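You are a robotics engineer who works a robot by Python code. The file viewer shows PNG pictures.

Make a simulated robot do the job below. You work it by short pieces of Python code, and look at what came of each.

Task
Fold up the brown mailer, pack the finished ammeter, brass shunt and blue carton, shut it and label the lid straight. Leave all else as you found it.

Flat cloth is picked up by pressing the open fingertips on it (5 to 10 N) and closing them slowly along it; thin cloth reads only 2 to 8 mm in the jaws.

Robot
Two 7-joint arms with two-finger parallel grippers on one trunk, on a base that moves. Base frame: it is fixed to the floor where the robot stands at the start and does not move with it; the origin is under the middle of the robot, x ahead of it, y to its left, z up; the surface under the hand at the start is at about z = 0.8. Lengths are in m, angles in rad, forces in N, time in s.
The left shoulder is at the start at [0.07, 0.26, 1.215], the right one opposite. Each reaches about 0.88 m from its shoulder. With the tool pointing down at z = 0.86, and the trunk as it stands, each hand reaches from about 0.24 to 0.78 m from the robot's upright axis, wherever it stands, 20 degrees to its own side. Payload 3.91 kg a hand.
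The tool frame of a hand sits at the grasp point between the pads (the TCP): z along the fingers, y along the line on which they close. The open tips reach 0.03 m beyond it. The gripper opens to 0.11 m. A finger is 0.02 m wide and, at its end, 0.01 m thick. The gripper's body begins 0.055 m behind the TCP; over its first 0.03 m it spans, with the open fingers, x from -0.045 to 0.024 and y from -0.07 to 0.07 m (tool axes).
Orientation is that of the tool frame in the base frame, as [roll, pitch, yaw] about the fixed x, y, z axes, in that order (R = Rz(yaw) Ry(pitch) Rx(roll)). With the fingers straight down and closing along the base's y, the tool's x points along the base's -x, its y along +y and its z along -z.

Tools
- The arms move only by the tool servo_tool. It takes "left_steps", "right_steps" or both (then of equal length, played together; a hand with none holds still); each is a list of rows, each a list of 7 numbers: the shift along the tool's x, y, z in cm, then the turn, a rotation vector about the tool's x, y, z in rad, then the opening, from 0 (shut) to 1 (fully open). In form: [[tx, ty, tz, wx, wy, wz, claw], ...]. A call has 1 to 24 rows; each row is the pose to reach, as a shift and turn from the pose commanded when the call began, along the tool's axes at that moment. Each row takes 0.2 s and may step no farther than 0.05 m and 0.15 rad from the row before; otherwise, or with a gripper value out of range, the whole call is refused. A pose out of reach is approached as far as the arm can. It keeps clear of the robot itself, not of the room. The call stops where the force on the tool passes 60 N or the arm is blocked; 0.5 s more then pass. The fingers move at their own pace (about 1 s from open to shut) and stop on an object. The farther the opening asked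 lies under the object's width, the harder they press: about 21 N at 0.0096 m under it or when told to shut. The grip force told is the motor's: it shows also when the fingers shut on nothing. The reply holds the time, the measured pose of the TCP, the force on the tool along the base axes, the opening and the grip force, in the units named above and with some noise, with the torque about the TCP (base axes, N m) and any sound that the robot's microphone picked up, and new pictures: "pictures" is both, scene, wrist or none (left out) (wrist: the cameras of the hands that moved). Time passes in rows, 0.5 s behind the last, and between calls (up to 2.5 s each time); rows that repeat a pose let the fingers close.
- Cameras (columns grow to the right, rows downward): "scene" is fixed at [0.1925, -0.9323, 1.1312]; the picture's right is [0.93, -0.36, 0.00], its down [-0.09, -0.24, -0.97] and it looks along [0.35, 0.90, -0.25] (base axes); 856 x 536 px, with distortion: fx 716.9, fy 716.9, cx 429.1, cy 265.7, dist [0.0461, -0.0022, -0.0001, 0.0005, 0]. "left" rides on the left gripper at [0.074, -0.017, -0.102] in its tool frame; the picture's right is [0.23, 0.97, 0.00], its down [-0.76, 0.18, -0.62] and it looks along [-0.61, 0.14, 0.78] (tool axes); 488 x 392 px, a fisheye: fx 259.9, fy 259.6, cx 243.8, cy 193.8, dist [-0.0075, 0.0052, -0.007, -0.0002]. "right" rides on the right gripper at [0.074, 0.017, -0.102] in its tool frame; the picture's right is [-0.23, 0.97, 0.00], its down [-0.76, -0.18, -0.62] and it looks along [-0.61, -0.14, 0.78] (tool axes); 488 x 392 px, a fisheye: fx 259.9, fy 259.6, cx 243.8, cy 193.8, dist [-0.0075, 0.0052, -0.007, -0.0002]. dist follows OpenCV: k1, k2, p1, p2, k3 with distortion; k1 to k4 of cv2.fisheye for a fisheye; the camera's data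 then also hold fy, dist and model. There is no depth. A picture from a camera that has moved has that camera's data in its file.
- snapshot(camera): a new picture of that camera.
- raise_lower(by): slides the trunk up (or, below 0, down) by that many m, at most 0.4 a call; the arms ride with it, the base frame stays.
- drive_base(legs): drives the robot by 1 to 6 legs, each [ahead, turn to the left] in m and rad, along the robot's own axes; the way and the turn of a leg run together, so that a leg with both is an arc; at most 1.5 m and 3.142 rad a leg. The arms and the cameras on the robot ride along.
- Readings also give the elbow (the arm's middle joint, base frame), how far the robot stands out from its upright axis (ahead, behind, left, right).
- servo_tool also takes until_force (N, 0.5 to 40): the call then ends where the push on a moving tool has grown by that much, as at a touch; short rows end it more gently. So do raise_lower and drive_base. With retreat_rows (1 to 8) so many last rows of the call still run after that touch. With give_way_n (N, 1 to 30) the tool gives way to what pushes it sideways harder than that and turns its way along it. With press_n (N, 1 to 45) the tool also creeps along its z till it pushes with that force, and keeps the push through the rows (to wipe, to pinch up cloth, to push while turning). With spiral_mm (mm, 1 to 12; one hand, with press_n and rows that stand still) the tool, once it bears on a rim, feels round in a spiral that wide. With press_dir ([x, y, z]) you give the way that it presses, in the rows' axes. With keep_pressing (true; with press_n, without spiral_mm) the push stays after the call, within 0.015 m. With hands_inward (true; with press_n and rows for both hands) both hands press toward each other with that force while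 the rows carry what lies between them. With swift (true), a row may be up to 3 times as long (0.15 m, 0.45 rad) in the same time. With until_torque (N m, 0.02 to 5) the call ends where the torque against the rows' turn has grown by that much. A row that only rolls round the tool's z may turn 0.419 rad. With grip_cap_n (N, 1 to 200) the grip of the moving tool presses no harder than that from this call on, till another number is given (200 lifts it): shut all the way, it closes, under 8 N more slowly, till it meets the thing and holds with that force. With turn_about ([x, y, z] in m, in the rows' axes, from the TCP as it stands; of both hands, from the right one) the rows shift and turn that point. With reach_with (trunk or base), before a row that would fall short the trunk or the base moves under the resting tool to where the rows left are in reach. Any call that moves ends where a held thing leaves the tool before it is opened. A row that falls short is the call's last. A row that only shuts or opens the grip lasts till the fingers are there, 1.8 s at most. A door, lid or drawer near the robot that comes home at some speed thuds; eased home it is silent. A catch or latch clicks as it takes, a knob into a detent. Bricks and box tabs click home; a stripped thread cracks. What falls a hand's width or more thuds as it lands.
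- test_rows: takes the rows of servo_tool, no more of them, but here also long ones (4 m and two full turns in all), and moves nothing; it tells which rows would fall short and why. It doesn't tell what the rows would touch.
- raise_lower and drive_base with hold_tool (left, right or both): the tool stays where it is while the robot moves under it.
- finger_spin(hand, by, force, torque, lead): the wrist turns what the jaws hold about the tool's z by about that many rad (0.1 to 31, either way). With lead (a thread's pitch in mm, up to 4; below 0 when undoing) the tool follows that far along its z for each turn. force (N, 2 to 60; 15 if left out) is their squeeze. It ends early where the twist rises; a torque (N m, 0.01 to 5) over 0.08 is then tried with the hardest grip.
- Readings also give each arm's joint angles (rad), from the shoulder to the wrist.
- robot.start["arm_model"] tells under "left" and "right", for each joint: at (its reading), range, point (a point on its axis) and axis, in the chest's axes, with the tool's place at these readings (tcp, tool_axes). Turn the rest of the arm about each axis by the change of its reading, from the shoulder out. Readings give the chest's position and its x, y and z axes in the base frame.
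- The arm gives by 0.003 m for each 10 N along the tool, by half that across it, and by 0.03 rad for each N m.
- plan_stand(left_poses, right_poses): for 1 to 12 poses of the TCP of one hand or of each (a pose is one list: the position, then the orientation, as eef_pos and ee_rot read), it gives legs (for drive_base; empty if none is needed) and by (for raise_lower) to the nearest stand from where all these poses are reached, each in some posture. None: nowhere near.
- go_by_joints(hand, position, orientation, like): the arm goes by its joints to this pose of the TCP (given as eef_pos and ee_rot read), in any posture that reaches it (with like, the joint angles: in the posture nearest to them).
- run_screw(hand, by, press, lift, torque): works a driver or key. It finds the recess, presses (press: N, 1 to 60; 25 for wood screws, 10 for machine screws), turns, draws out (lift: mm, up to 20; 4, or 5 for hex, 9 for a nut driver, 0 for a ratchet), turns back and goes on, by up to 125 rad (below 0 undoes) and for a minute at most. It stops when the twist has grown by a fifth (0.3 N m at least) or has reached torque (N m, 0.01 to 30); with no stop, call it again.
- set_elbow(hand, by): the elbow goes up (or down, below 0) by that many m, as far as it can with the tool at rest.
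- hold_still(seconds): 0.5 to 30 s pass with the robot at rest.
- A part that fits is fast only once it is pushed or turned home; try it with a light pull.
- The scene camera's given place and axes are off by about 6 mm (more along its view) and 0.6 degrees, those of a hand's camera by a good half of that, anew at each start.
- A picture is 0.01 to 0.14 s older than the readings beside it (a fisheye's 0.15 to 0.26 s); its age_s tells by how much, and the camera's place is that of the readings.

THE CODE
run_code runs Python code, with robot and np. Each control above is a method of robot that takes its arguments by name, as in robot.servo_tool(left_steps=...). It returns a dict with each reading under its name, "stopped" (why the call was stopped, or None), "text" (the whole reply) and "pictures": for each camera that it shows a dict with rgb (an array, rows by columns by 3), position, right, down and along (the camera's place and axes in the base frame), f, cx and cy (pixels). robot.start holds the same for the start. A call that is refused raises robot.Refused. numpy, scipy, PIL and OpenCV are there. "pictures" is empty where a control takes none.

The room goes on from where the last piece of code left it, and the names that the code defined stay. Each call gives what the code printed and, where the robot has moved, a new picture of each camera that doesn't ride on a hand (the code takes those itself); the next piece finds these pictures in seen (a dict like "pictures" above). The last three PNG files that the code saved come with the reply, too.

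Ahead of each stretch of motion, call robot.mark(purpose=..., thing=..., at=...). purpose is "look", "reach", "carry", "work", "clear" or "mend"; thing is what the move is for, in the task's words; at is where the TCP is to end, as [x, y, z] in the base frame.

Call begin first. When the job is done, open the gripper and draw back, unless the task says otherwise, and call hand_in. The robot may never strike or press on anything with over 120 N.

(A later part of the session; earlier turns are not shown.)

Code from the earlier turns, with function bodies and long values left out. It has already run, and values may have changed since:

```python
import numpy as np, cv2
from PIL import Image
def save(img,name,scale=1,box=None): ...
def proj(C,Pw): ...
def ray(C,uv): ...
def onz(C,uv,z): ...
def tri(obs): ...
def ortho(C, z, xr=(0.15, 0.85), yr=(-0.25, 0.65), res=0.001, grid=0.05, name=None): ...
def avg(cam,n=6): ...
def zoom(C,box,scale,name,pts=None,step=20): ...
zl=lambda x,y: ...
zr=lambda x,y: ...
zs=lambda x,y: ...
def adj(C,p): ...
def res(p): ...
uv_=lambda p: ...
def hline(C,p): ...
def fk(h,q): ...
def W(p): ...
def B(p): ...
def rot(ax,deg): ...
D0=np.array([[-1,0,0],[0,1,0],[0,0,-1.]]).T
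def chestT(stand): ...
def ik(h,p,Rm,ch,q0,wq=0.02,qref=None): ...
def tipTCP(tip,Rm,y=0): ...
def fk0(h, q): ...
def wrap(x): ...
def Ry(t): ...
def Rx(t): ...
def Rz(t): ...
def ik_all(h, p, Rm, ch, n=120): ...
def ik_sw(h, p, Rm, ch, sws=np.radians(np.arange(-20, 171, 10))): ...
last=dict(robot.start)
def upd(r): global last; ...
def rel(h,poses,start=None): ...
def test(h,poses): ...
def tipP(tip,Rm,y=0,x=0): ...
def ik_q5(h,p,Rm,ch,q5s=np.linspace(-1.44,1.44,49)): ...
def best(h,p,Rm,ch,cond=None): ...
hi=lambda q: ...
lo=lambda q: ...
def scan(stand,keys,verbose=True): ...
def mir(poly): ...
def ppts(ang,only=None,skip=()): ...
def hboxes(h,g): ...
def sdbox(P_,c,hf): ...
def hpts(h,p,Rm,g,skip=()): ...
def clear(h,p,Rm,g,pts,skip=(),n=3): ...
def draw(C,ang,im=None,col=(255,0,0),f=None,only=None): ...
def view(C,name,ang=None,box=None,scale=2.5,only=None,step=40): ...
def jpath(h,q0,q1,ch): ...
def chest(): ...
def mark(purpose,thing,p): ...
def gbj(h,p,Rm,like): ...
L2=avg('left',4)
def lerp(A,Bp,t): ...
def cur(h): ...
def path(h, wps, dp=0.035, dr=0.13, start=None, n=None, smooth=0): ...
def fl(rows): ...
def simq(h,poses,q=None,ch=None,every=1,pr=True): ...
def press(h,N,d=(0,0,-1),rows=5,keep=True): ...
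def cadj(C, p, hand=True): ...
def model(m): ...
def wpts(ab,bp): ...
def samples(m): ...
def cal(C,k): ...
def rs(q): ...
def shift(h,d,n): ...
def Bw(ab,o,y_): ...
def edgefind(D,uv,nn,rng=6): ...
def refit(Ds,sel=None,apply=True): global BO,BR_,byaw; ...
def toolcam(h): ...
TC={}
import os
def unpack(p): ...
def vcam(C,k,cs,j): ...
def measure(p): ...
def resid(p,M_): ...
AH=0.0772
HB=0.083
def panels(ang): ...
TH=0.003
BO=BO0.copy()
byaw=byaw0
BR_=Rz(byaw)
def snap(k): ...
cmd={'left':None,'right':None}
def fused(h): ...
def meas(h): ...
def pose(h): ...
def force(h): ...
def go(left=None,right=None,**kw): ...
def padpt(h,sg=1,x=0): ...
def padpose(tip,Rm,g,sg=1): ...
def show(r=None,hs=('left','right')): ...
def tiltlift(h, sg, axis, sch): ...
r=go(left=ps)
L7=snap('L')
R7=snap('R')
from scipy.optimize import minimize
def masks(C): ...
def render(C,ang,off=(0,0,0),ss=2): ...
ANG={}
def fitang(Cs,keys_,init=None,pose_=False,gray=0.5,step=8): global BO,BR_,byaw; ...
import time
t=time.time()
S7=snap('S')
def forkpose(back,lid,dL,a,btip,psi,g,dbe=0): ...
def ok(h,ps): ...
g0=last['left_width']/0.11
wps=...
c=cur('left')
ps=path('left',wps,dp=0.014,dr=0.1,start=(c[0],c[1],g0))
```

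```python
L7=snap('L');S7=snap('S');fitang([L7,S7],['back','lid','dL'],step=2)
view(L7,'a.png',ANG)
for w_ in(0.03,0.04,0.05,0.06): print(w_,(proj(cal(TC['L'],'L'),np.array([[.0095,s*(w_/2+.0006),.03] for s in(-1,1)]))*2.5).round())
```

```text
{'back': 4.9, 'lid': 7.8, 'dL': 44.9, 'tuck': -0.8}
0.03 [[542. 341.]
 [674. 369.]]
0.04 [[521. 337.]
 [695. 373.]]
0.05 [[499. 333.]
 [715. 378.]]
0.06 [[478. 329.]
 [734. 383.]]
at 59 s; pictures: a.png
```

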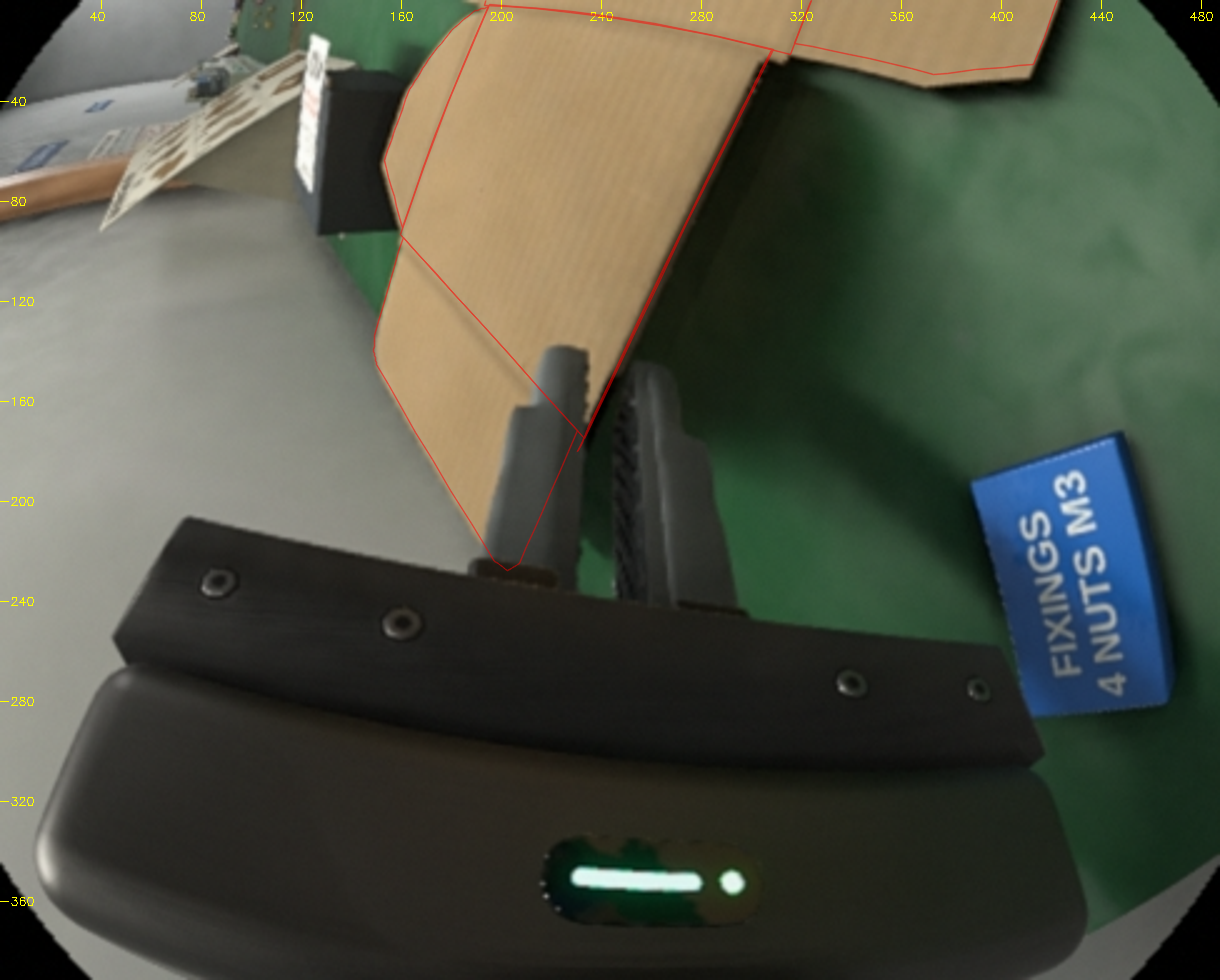

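```python
gF=0.11
plan=[(5,7.8,45,.248,.160,0,-5),(6,8,44,.243,.140,5,0),(10,8,42,.235,.126,8,0),(20,8,38,.225,.123,8,0),(35,8,30,.22,.123,5,0),(50,8,22,.218,.123,0,0)]
wps=[forkpose(b_,l_,d_,a_,bt,psi,gF,dbe) for b_,l_,d_,a_,bt,psi,dbe in plan]
c=cur('left');ps=path('left',wps,dp=0.014,dr=0.1,start=(c[0],c[1],gF));print(len(ps))
_=simq('left',ps,every=3)
for w_,an in zip(wps,plan):
    print(clear('left',*w_,ppts(dict(back=an[0],lid=an[1],dL=an[2]),only=('eBL','back','lid','oL','dL')),skip=('tip+','fin+','tip-','fin-'),n=1),hpts('left',*w_)[:,2].min().round(3))
if ok('left',ps):
    mark('work','brown mailer',ps[-1][0])
    r=go(left=ps+[ps[-1]]*2,grip_cap_n=200);show(r)
    L8=snap('L');R8=snap('R');S8=snap('S');fitang([L8,S8,R8],['back','lid','dL'],dict(back=48,lid=10,dL=24),step=4)
    view(L8,'a.png',ANG);view(R8,'b.png',ANG)
```

```text
13
   2 e0.035 [ 1.01  0.41 -2.15  0.05  0.82  1.47  2.98] el [0.33 0.41 1.08]
   5 e0.066 [ 0.89  0.42 -2.11  0.05  1.13  1.23  2.98] el [0.3  0.41 1.05]
   8 e0.058 [ 0.8   0.45 -1.87  0.05  1.45  1.29  2.98] el [0.28 0.42 1.03]
   11 e0.047 [ 0.78  0.4  -1.12  0.08  1.45  1.99  2.98] el [0.3  0.41 1.04]
   12 e0.000 [ 1.26  0.85 -2.55  1.17  1.1   0.78  2.14] el [0.27 0.55 1.18]
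[(0.0637, 'body', 'dL')] 0.055
[(0.042, 'body', 'dL')] 0.042
[(0.0285, 'body', 'dL')] 0.04
[(0.0269, 'body', 'dL')] 0.051
[(0.0271, 'body', 'dL')] 0.064
[(0.0265, 'body', 'dL')] 0.06
  > right_still pressing with: 36
l p [0.1438 0.1538 0.1272] z [ 0.345 -0.917 -0.199] x [-0.52 -0.01 -0.85] F [ 5.8 10.6  1.3] M [ 0.08 -0.14  0.69] w 0.0197 g 14.2 
   q [ 1.1   1.01 -2.    1.32  0.45  0.91  1.73] el [0.22 0.59 1.17]
r p [-0.0436 -0.0697  0.0317] z [ 0.543  0.375 -0.752] x [-0.62 -0.43 -0.66] F [ 1.8 -6.2 37.6] M [ 0.06 -0.46 -0.15] w 0.0767 g 0.0 
   q [ 0.77 -0.   -1.91  1.84  0.04 -1.49  1.48] el [ 0.34 -0.2   1.  ]
t 62.1 chest z 1.2846
{'back': 27.2, 'lid': 28.5, 'dL': 38.2, 'tuck': -0.8}
at 62 s; pictures: scene, a.png, b.png
```

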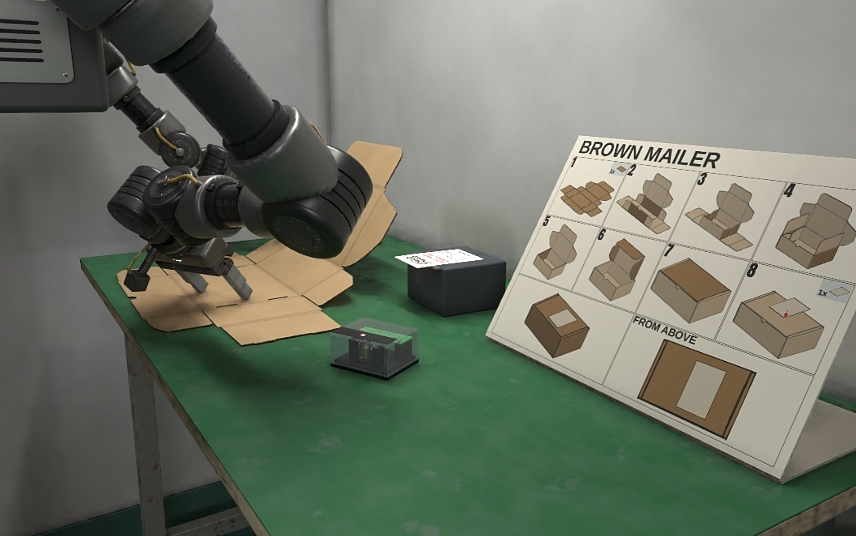

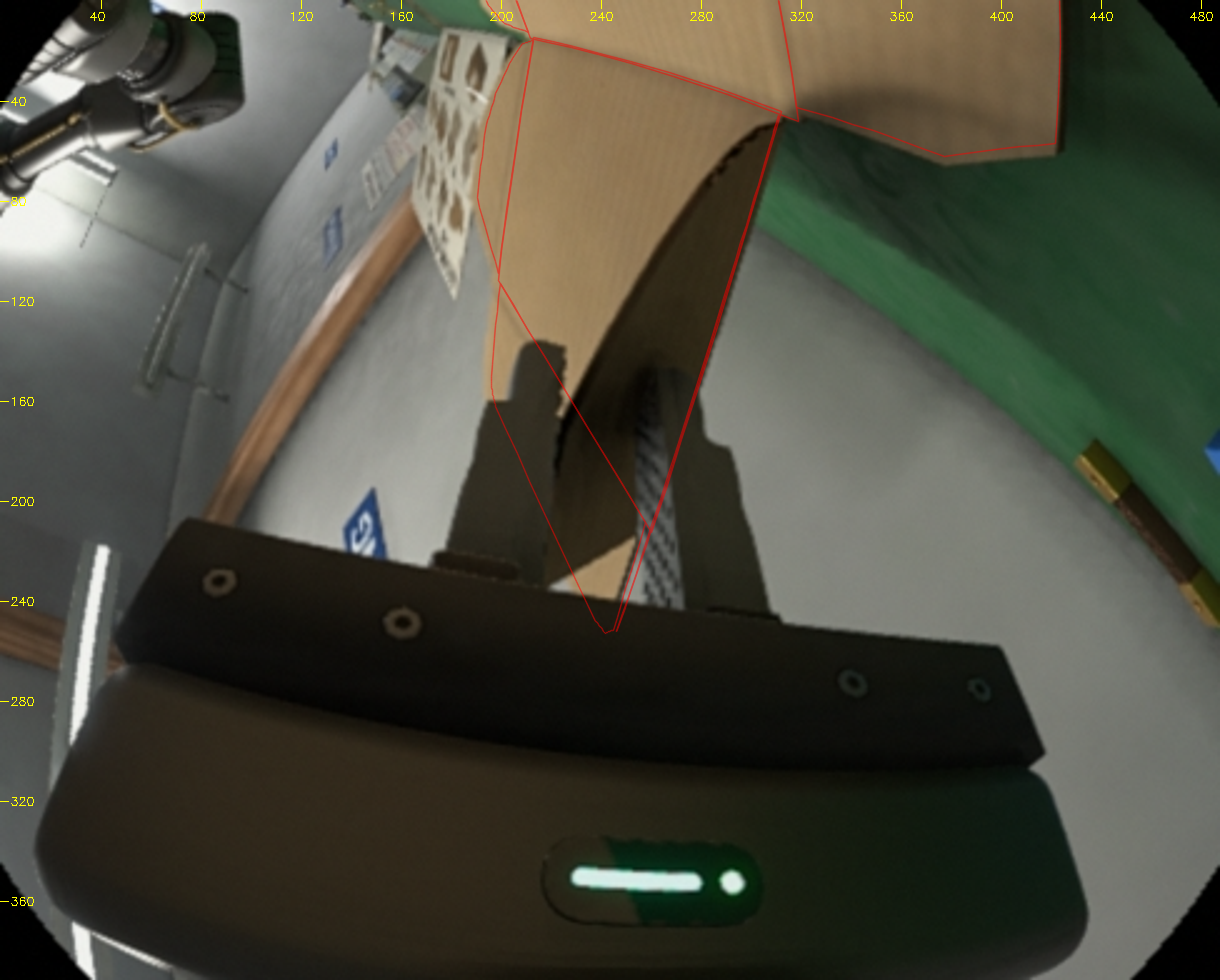

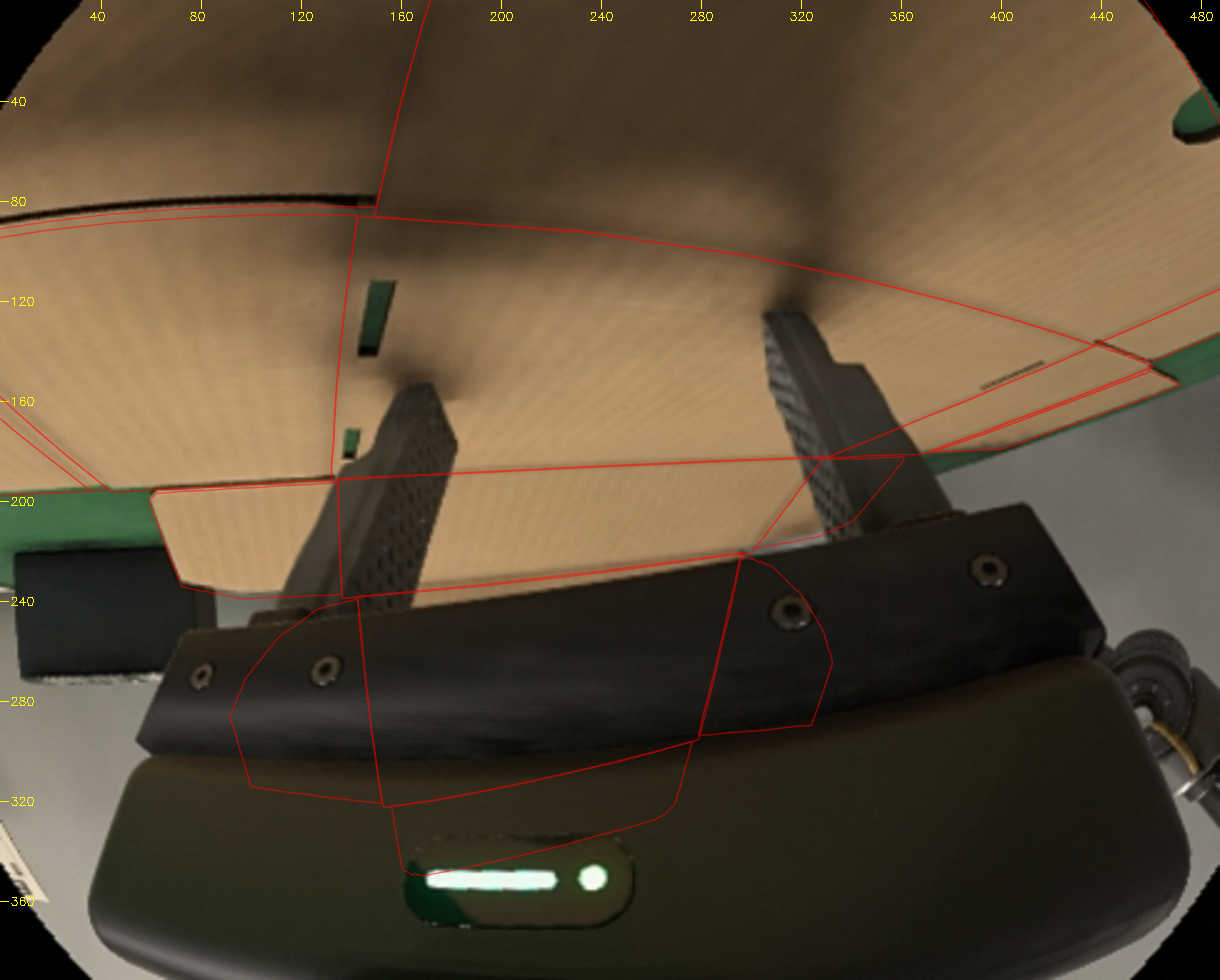

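```python
ims=[]
L8b=dict(L8);L8b['rgb']=np.clip(255*(L8['rgb']/255.)**0.6,0,255).astype(np.uint8)
for d_ in(50,58,66):
    view(L8b,'t.png',dict(ANG,dL=d_),(190,20,330,260),3.5,only=('dL','lid'));ims.append(np.array(Image.open('t.png')))
os.remove('t.png');Image.fromarray(np.hstack(ims)).save('a.png')
view(S8,'b.png',ANG,(100,120,520,380),3)
T=panels(ANG)['lid'][1];Ti=np.linalg.inv(T)
for sg in(1,-1): print(sg,Ti[:3,:3]@padpt('left',sg)+Ti[:3,3])
print(Ti[:3,:3]@meas('left')[1])
```

```text
1 [0.22996772 0.1304     0.03543965]
-1 [0.22912584 0.1221     0.05459667]
[[-0.99862222  0.04298954  0.03009238]
 [-0.01051317  0.39792816 -0.91735634]
 [-0.05141133 -0.91640879 -0.39692795]]
at 62 s; pictures: a.png, b.png
```

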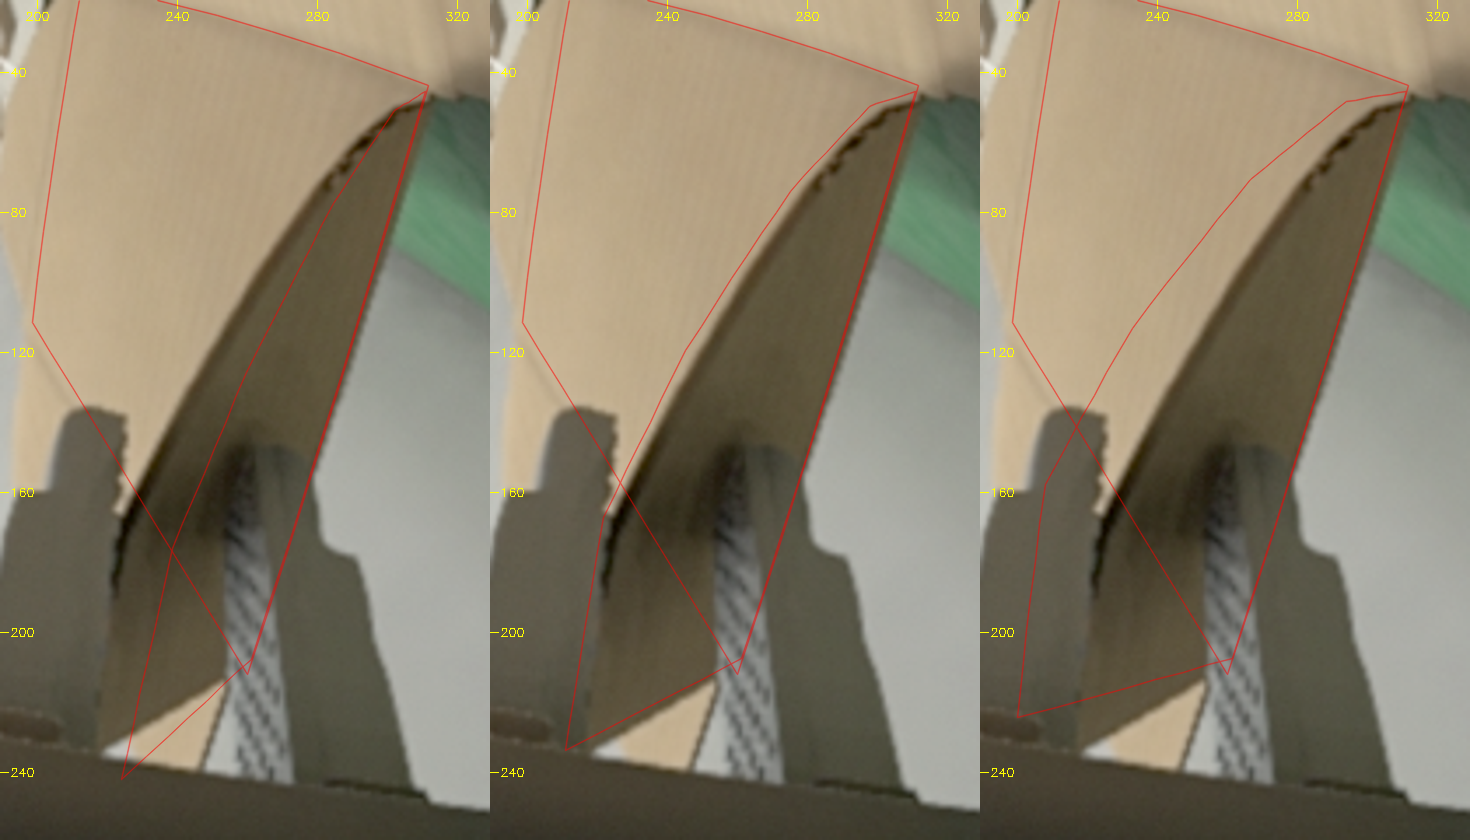

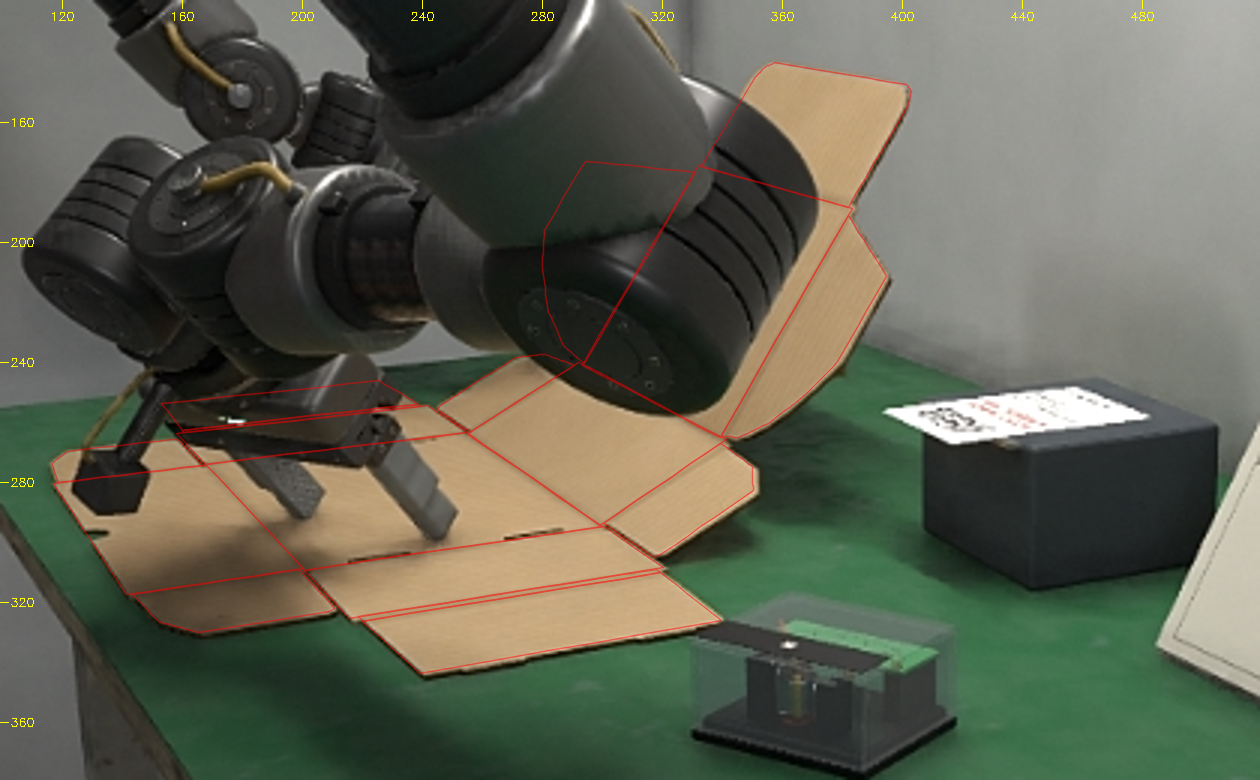

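```python
ANG['dL']=56
def crease_moments(h,ang=None):
    ang=ang or ANG;p,_=meas(h);F=-force(h);M=-(BR_.T@np.array(last[h+'_moment']));P_=panels(ang);o={}
    for k,pt,ax in(('back',(AH,0),(0,-1,0)),('lid',(AH+HB,0),(0,-1,0)),('dL',(.23,.107),(1,0,0))):
        T=P_[k][1];q=T[:3,:3]@[pt[0],pt[1],TH/2]+T[:3,3];o[k]=round(float((M+np.cross(p-q,F))@(T[:3,:3]@ax)),3)
    return o
plan=[(31,25,52,.23,.149,0,-20),(40,17,45,.23,.149,0,-10),(52,12,38,.23,.148,0,-3),(66,10,32,.23,.148,0,0),(80,10,28,.23,.148,0,0)]
wps=[forkpose(b_,l_,d_,a_,bt,psi,gF,dbe) for b_,l_,d_,a_,bt,psi,dbe in plan]
cmd['left']=None;c=cur('left');ps=path('left',wps,dp=0.014,dr=0.1);print(len(ps),c[0],ps[0][0],ps[1][0])
_=simq('left',ps,every=3)
if ok('left',ps):
    mark('work','brown mailer',ps[-1][0])
    r=go(left=ps+[ps[-1]]*3);show(r)
    L8=snap('L');R8=snap('R');S8=snap('S');fitang([L8,S8,R8],['back','lid'],dict(back=78,lid=12,dL=30),step=4);print(crease_moments('left'))
    view(L8,'a.png',ANG);view(R8,'b.png',ANG)
```

```text
9 [0.14383399 0.15376505 0.12721241] [0.14314564 0.15504075 0.1302892 ] [0.13979168 0.1569053  0.13603   ]
   2 e0.000 [ 1.23  1.15 -2.1   1.6   0.35  0.59  1.61] el [0.18 0.61 1.21]
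   5 e0.000 [ 1.12  1.2  -2.1   1.63  0.58  0.66  1.41] el [0.16 0.62 1.2 ]
   8 e0.000 [ 0.96  1.19 -2.08  1.57  0.84  0.82  1.26] el [0.15 0.61 1.18]
  > right_still pressing with: 36
  > stopped in row 6 (left hand): the held thing left the tool; the commanded pose is now the measured one
l p [0.1115 0.1562 0.1494] z [ 0.494 -0.838 -0.232] x [-0.41  0.01 -0.91] F [-0.  -0.1 -0.5] M [-0.02  0.01  0.01] w 0.0127 g 0.0 
   q [ 1.22  1.17 -2.14  1.63  0.46  0.62  1.52] el [0.17 0.61 1.21]
r p [-0.0431 -0.0694  0.0314] z [ 0.544  0.376 -0.75 ] x [-0.62 -0.43 -0.66] F [ 1.7 -4.5 36.7] M [ 0.11 -0.45 -0.11] w 0.0767 g 0.1 
   q [ 0.77 -0.01 -1.91  1.83  0.04 -1.49  1.48] el [ 0.34 -0.2   1.  ]
t 63.7 chest z 1.283
{'back': 27.3, 'lid': 116.8, 'dL': 30, 'tuck': -0.8}
{'back': 0.028, 'lid': -0.008, 'dL': -0.034}
at 64 s; pictures: scene, a.png, b.png
```

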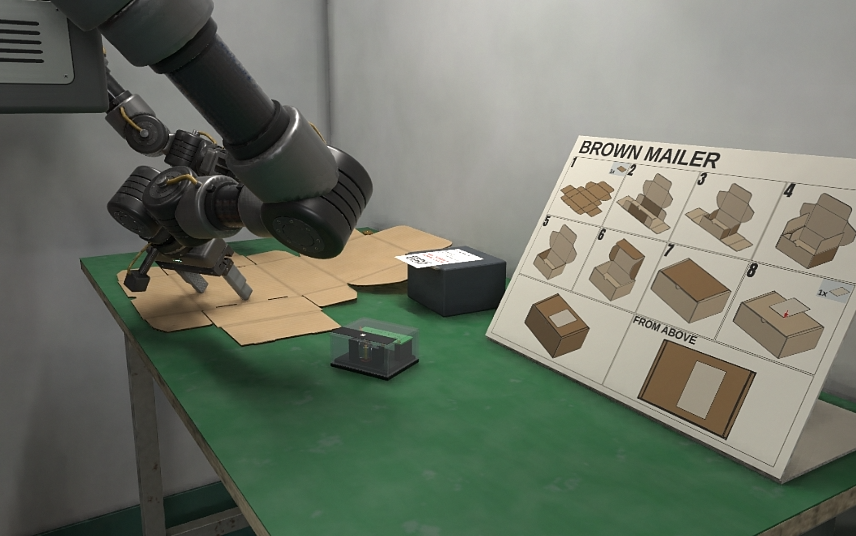

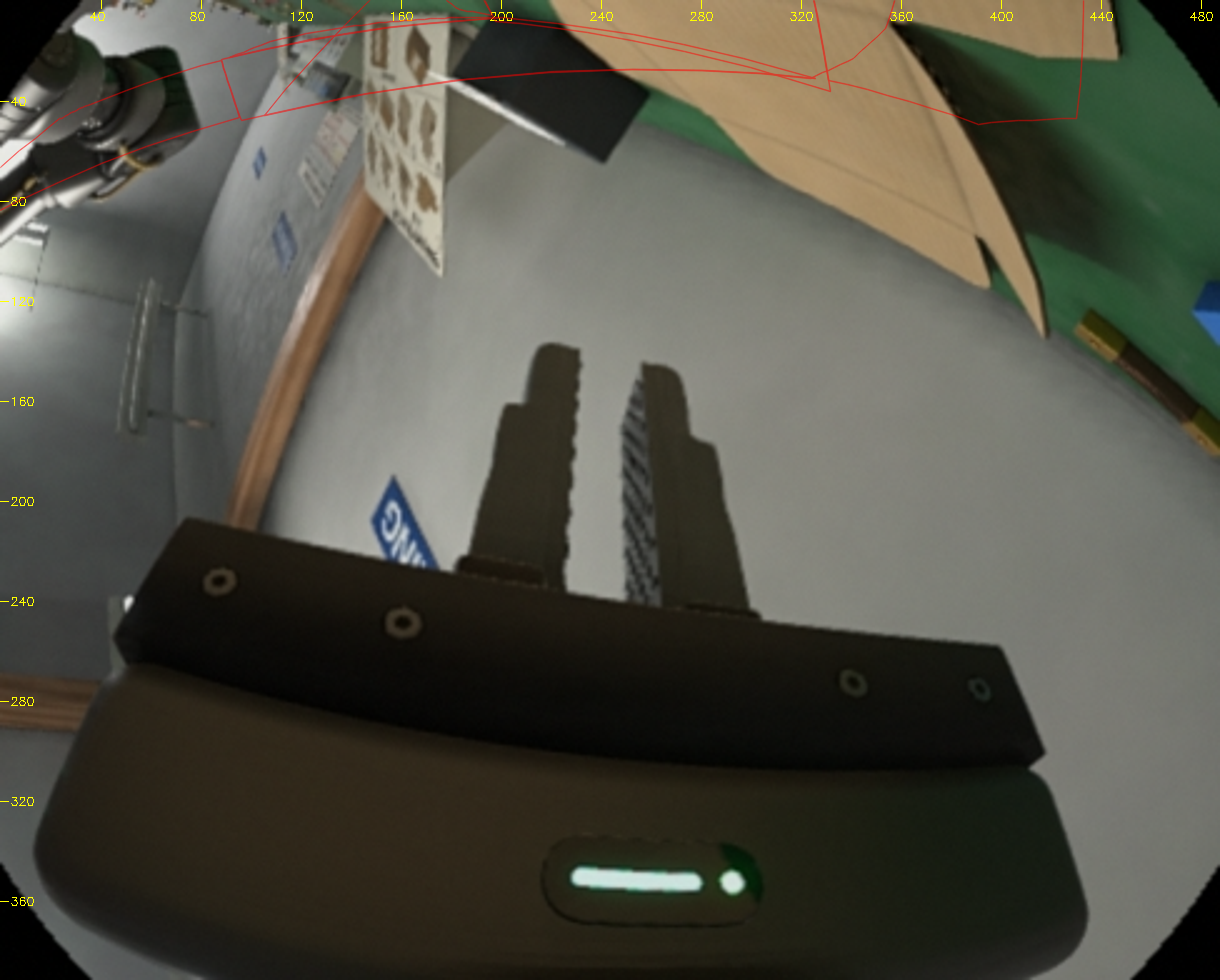

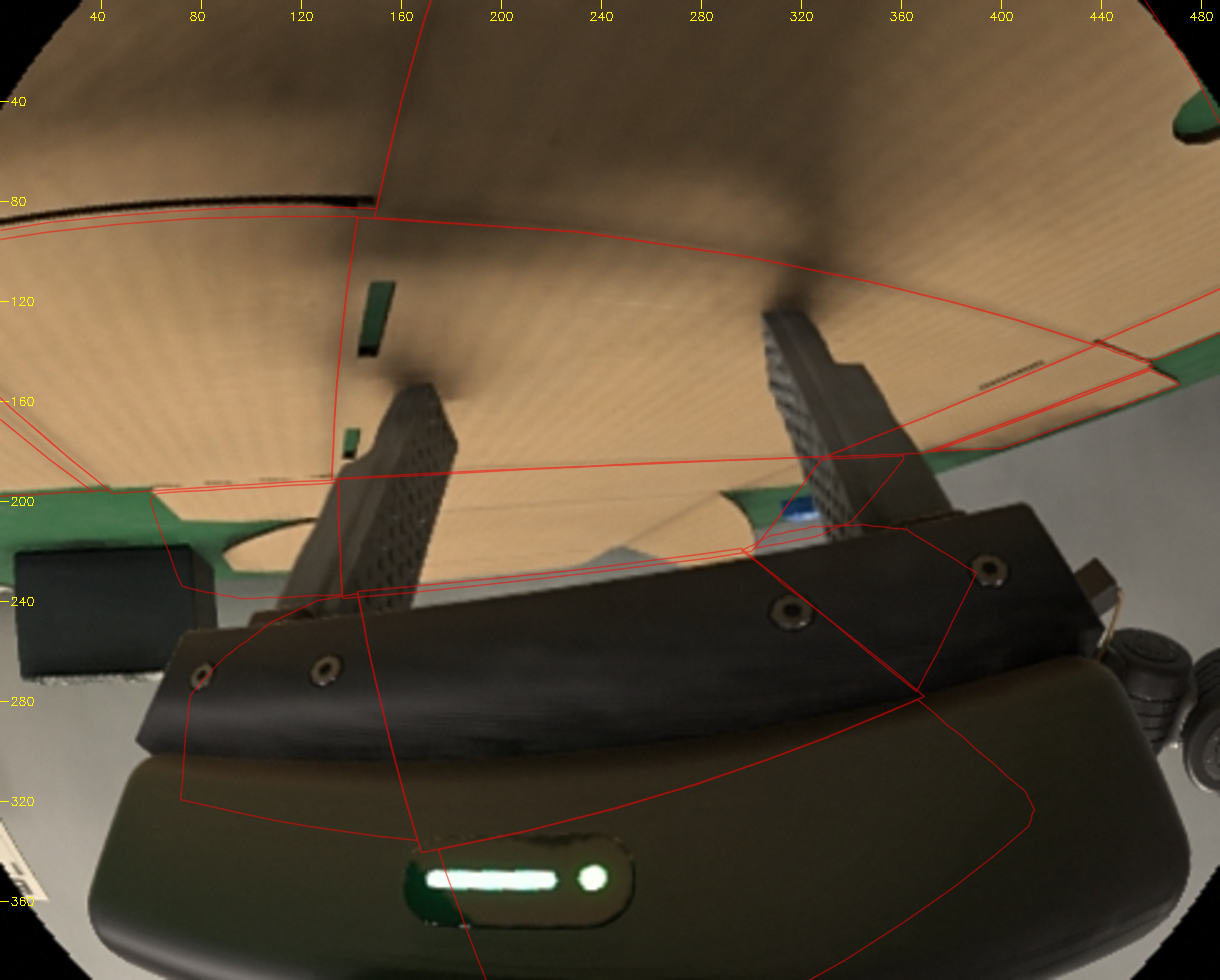

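```python
fitang([L8,S8,R8],['back','lid','dL','tuck'],dict(back=2,lid=10,dL=25,tuck=0),step=3)
view(L8,'a.png',ANG,(220,0,488,180),5);view(R8,'b.png',ANG,(40,160,380,260),4);view(S8,'c.png',ANG,(200,180,520,340),4)
```

```text
{'back': 1.1, 'lid': 10.9, 'dL': 22.6, 'tuck': 1.6}
at 64 s; pictures: a.png, b.png, c.png
```

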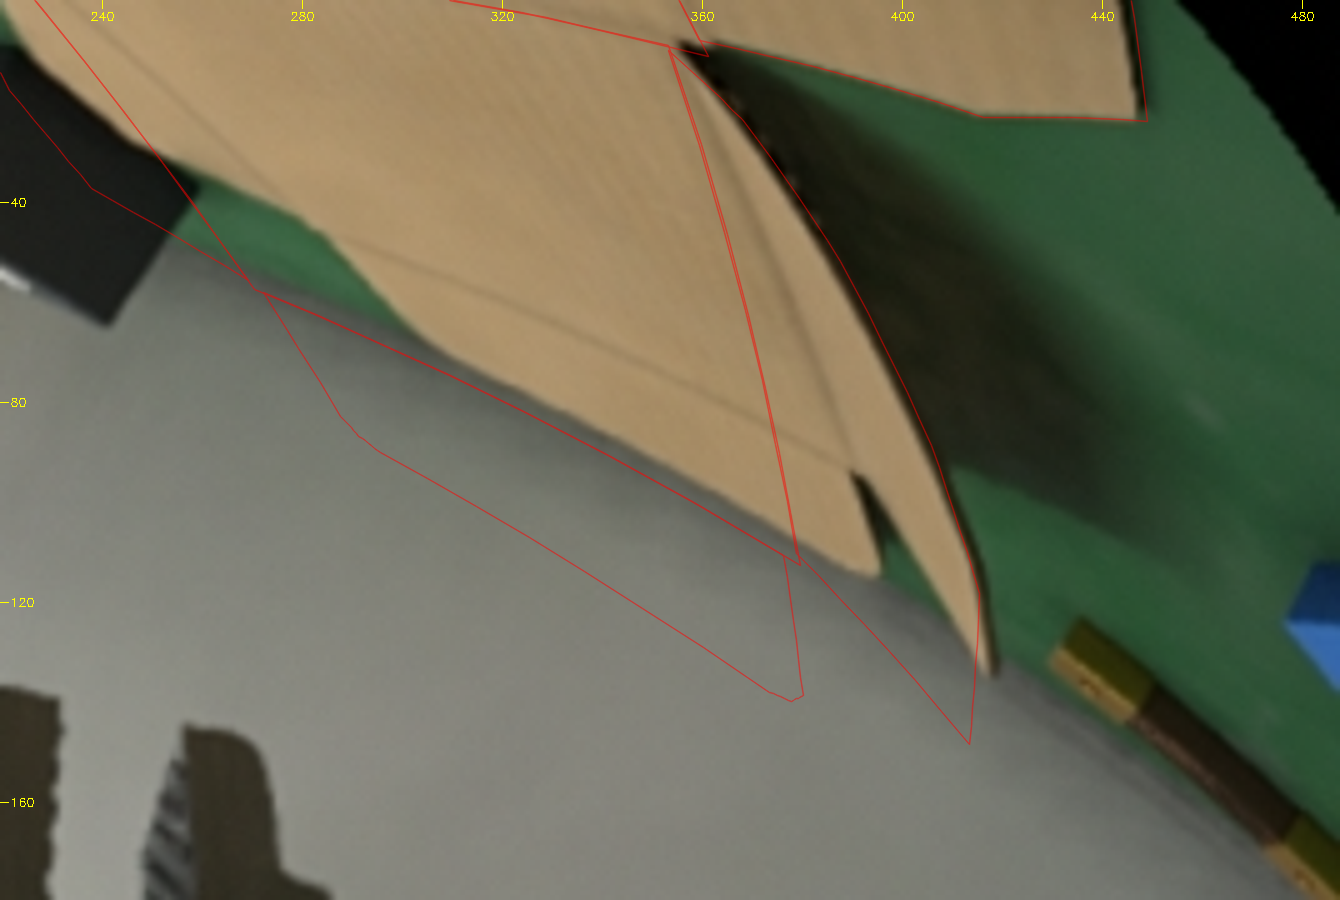

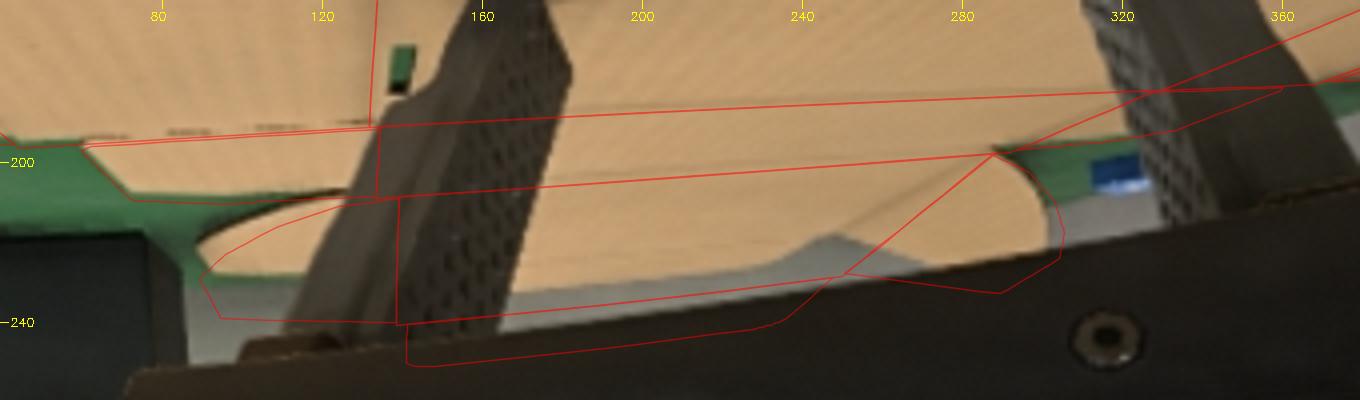

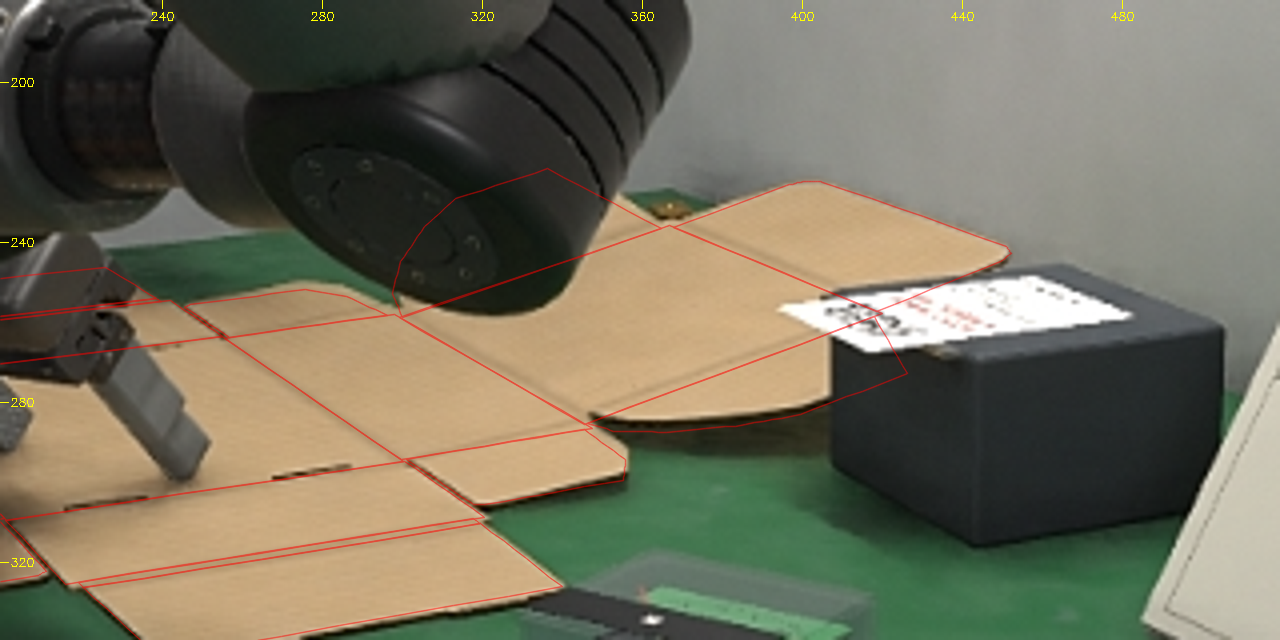

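```python
L8=snap('L');R8=snap('R');S8=snap('S')
fitang([L8,S8,R8],['back','lid','dL','tuck'],dict(back=2,lid=6,dL=25,tuck=0),step=3)
view(L8,'a.png',ANG,(220,0,488,180),5);view(R8,'b.png',ANG,(40,160,380,260),4);view(S8,'c.png',ANG,(200,180,520,340),4)
print(L8['age_s'],S8['age_s'])
```

```text
{'back': 0.7, 'lid': 12.5, 'dL': 22.7, 'tuck': -1.9}
0.218 0.079
at 64 s; pictures: a.png, b.png, c.png
```

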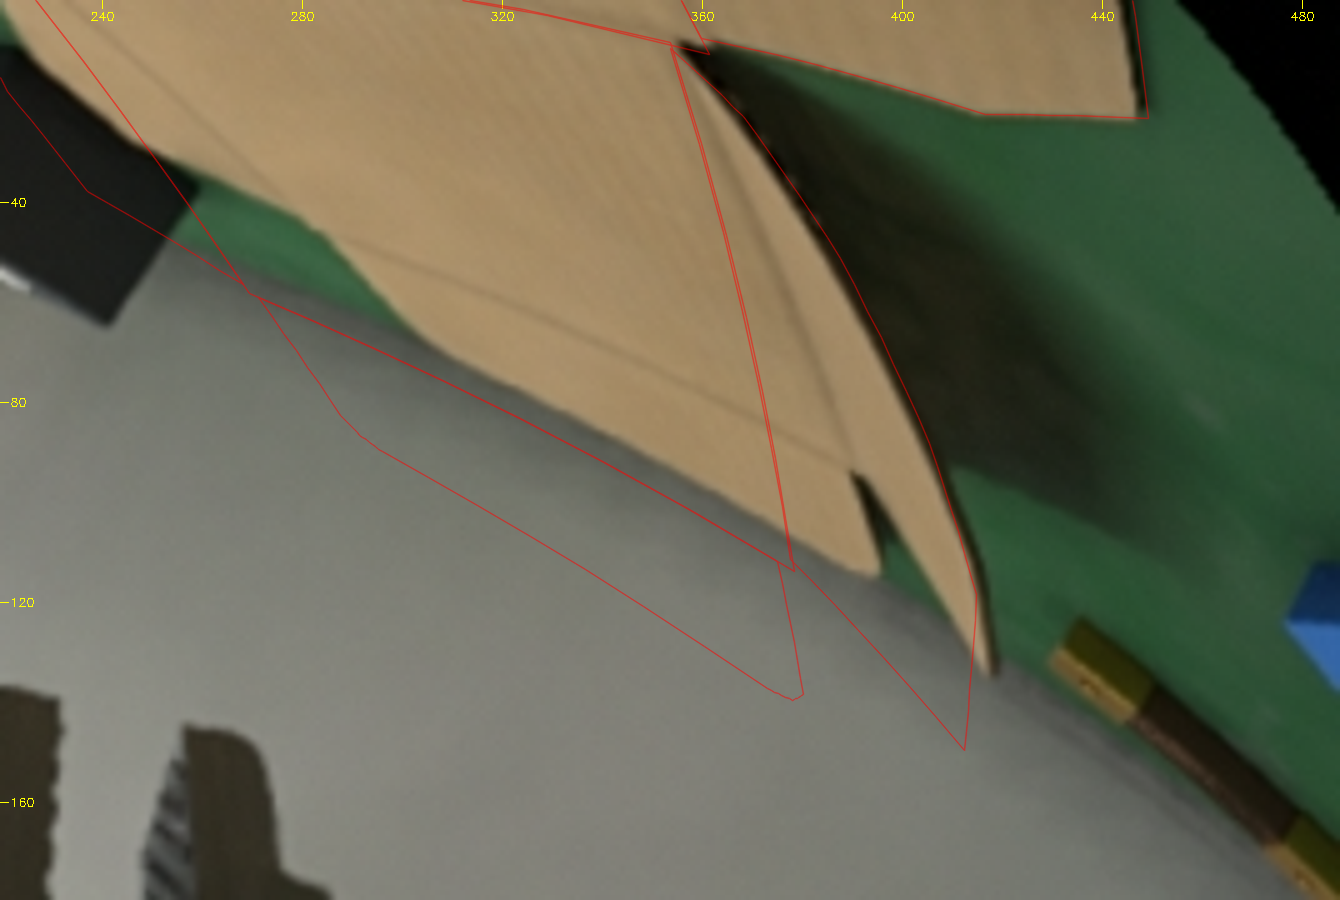

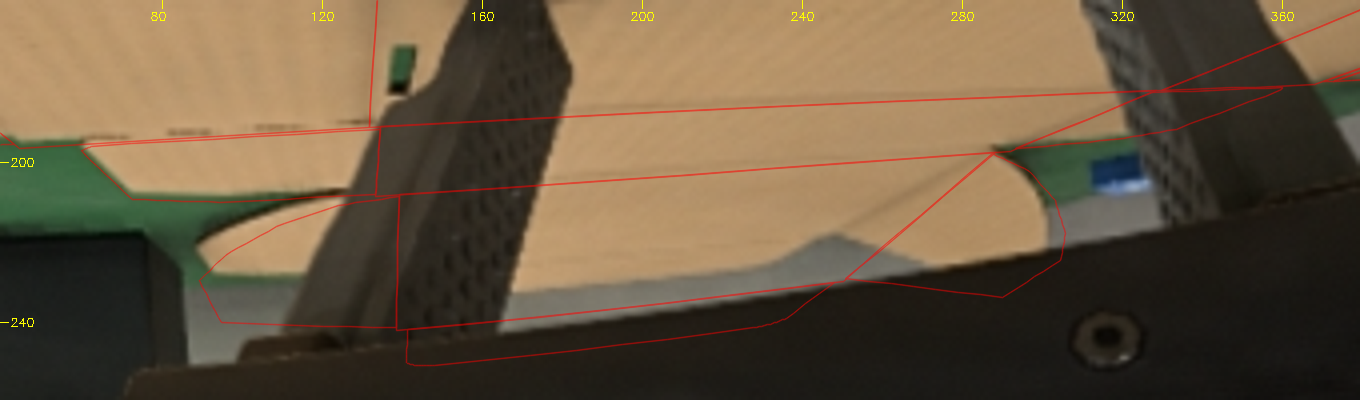

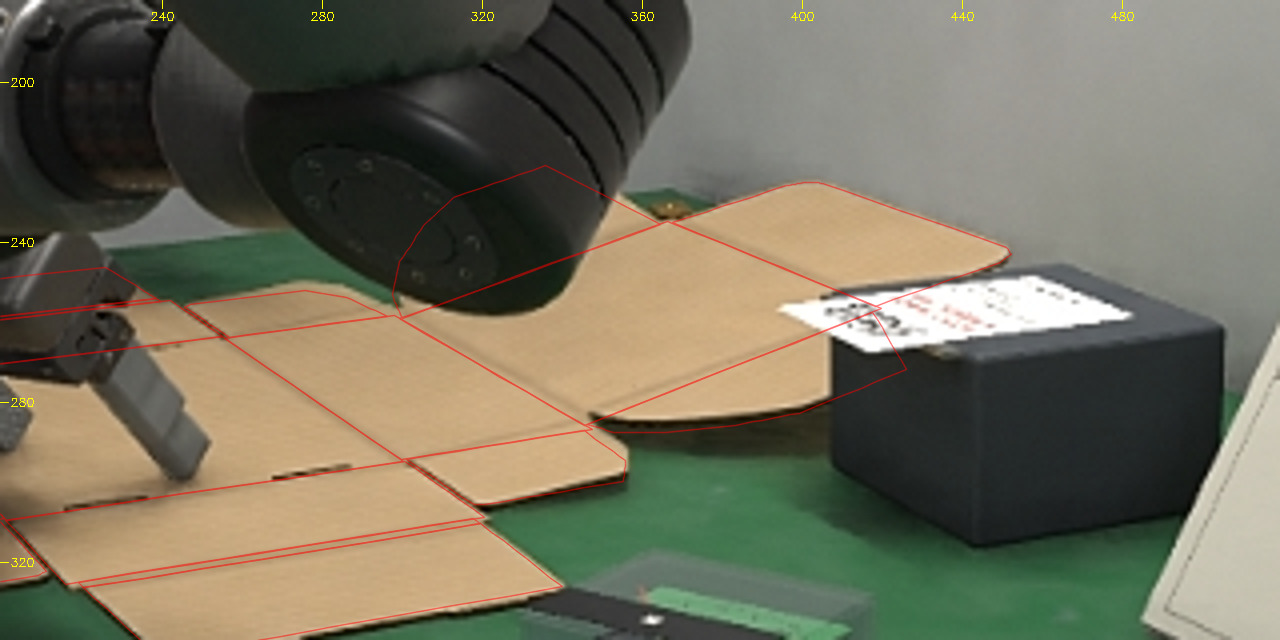

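```python
A0=dict(back=3,lid=8,dL=26)
def grip_pose(back,lid,dL,a,btip,psi,g,dbe=0,dn=0):
    # TCP on the flap's middle plane
    T=panels(dict(back=back,lid=lid,dL=dL))['dL'][1]
    Rm=T[:3,:3]@rot('a',-90+dbe)@D0@Ry(-np.radians(psi));tip=T[:3,:3]@[a,btip,TH/2+dn]+T[:3,3]
    return (tipP(tip,Rm),Rm,g)
gO=0.36
pre=grip_pose(3,8,26,.228,.195,5,gO,6,0.004);ins=grip_pose(3,8,26,.232,.140,5,gO,6,0.008)
mid=(pre[0]+[-0.02,0.005,0.045],lerp(cur('left'),pre,0.7)[1],gO)
ps=path('left',[mid,pre],dp=0.025,smooth=1)
for w_ in ps+[ins]: print(w_[0].round(3),clear('left',*w_,ppts(A0),n=1),hpts('left',*w_)[:,2].min().round(3))
print(ok('left',ps+[ins]))
carton=np.array([B(onz(cal(L2,'L'),np.array(u)/2.5,0.815)) for u in[(811,251),(887,207),(955,323),(886,369)]]);print(carton.round(3))
cp_=np.array([carton[0]*(1-s)*(1-t)+carton[1]*s*(1-t)+carton[2]*s*t+carton[3]*(1-s)*t for s in np.linspace(0,1,8) for t in np.linspace(0,1,8)])
print(clear('left',*pre,{'carton':cp_},n=1),clear('left',*ins,{'carton':cp_},n=1))
```

```text
[0.128 0.168 0.143] [(0.0826, 'cam', 'iL')] 0.086
[0.145 0.18  0.137] [(0.0734, 'tip+', 'dL')] 0.092
[0.161 0.192 0.132] [(0.0595, 'tip+', 'dL')] 0.093
[0.177 0.203 0.124] [(0.047, 'tip+', 'dL')] 0.085
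[0.192 0.21  0.113] [(0.0374, 'tip+', 'dL')] 0.073
[0.203 0.212 0.097] [(0.0277, 'tip+', 'dL')] 0.055
[0.213 0.21  0.075] [(0.0214, 'tip+', 'dL')] 0.033
[0.221 0.158 0.056] [(0.0062, 'fin+', 'dL')] 0.014
True
[[0.234 0.219 0.015]
 [0.206 0.241 0.015]
 [0.241 0.292 0.015]
 [0.272 0.271 0.015]]
[(0.0269, 'tip+', 'carton')] [(0.0046, 'body', 'carton')]
at 64 s; pictures: scene
```

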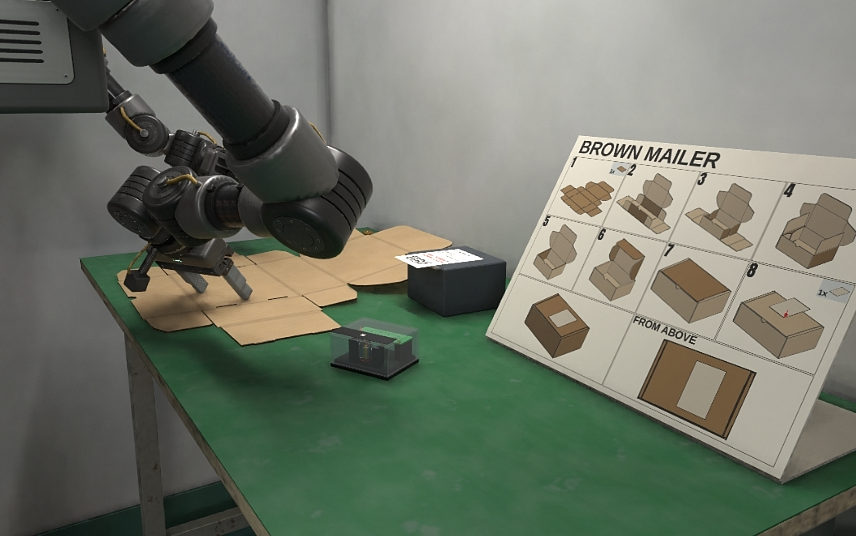

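```python
pre=grip_pose(3,8,26,.228,.195,5,gO,10,0.004)
ps=path('left',[mid,pre],dp=0.025,smooth=1)
if ok('left',ps):
    mark('mend','brown mailer',pre[0])
    r=go(left=ps);show(r,['left'])
L8=snap('L');R8=snap('R');S8=snap('S')
fitang([L8,S8,R8],['back','lid','dL','tuck'],dict(back=2,lid=6,dL=25,tuck=0),step=3)
view(L8,'a.png',ANG);view(S8,'c.png',ANG,(200,180,520,340),4)
```

```text
> right_still pressing with: 36
l p [0.2114 0.2088 0.0773] z [ 0.197 -0.807 -0.556] x [-0.97 -0.07 -0.25] F [-0.7  0.   0.8] M [-0.02  0.04  0.02] w 0.039 g 0.1 
   q [ 1.24  0.78 -2.08  0.84 -0.09  1.1   2.2 ] el [0.3  0.53 1.18]
t 65.8 chest z 1.2828
{'back': 4.3, 'lid': 8.4, 'dL': 29.4, 'tuck': -2.1}
at 66 s; pictures: scene, a.png, c.png
```

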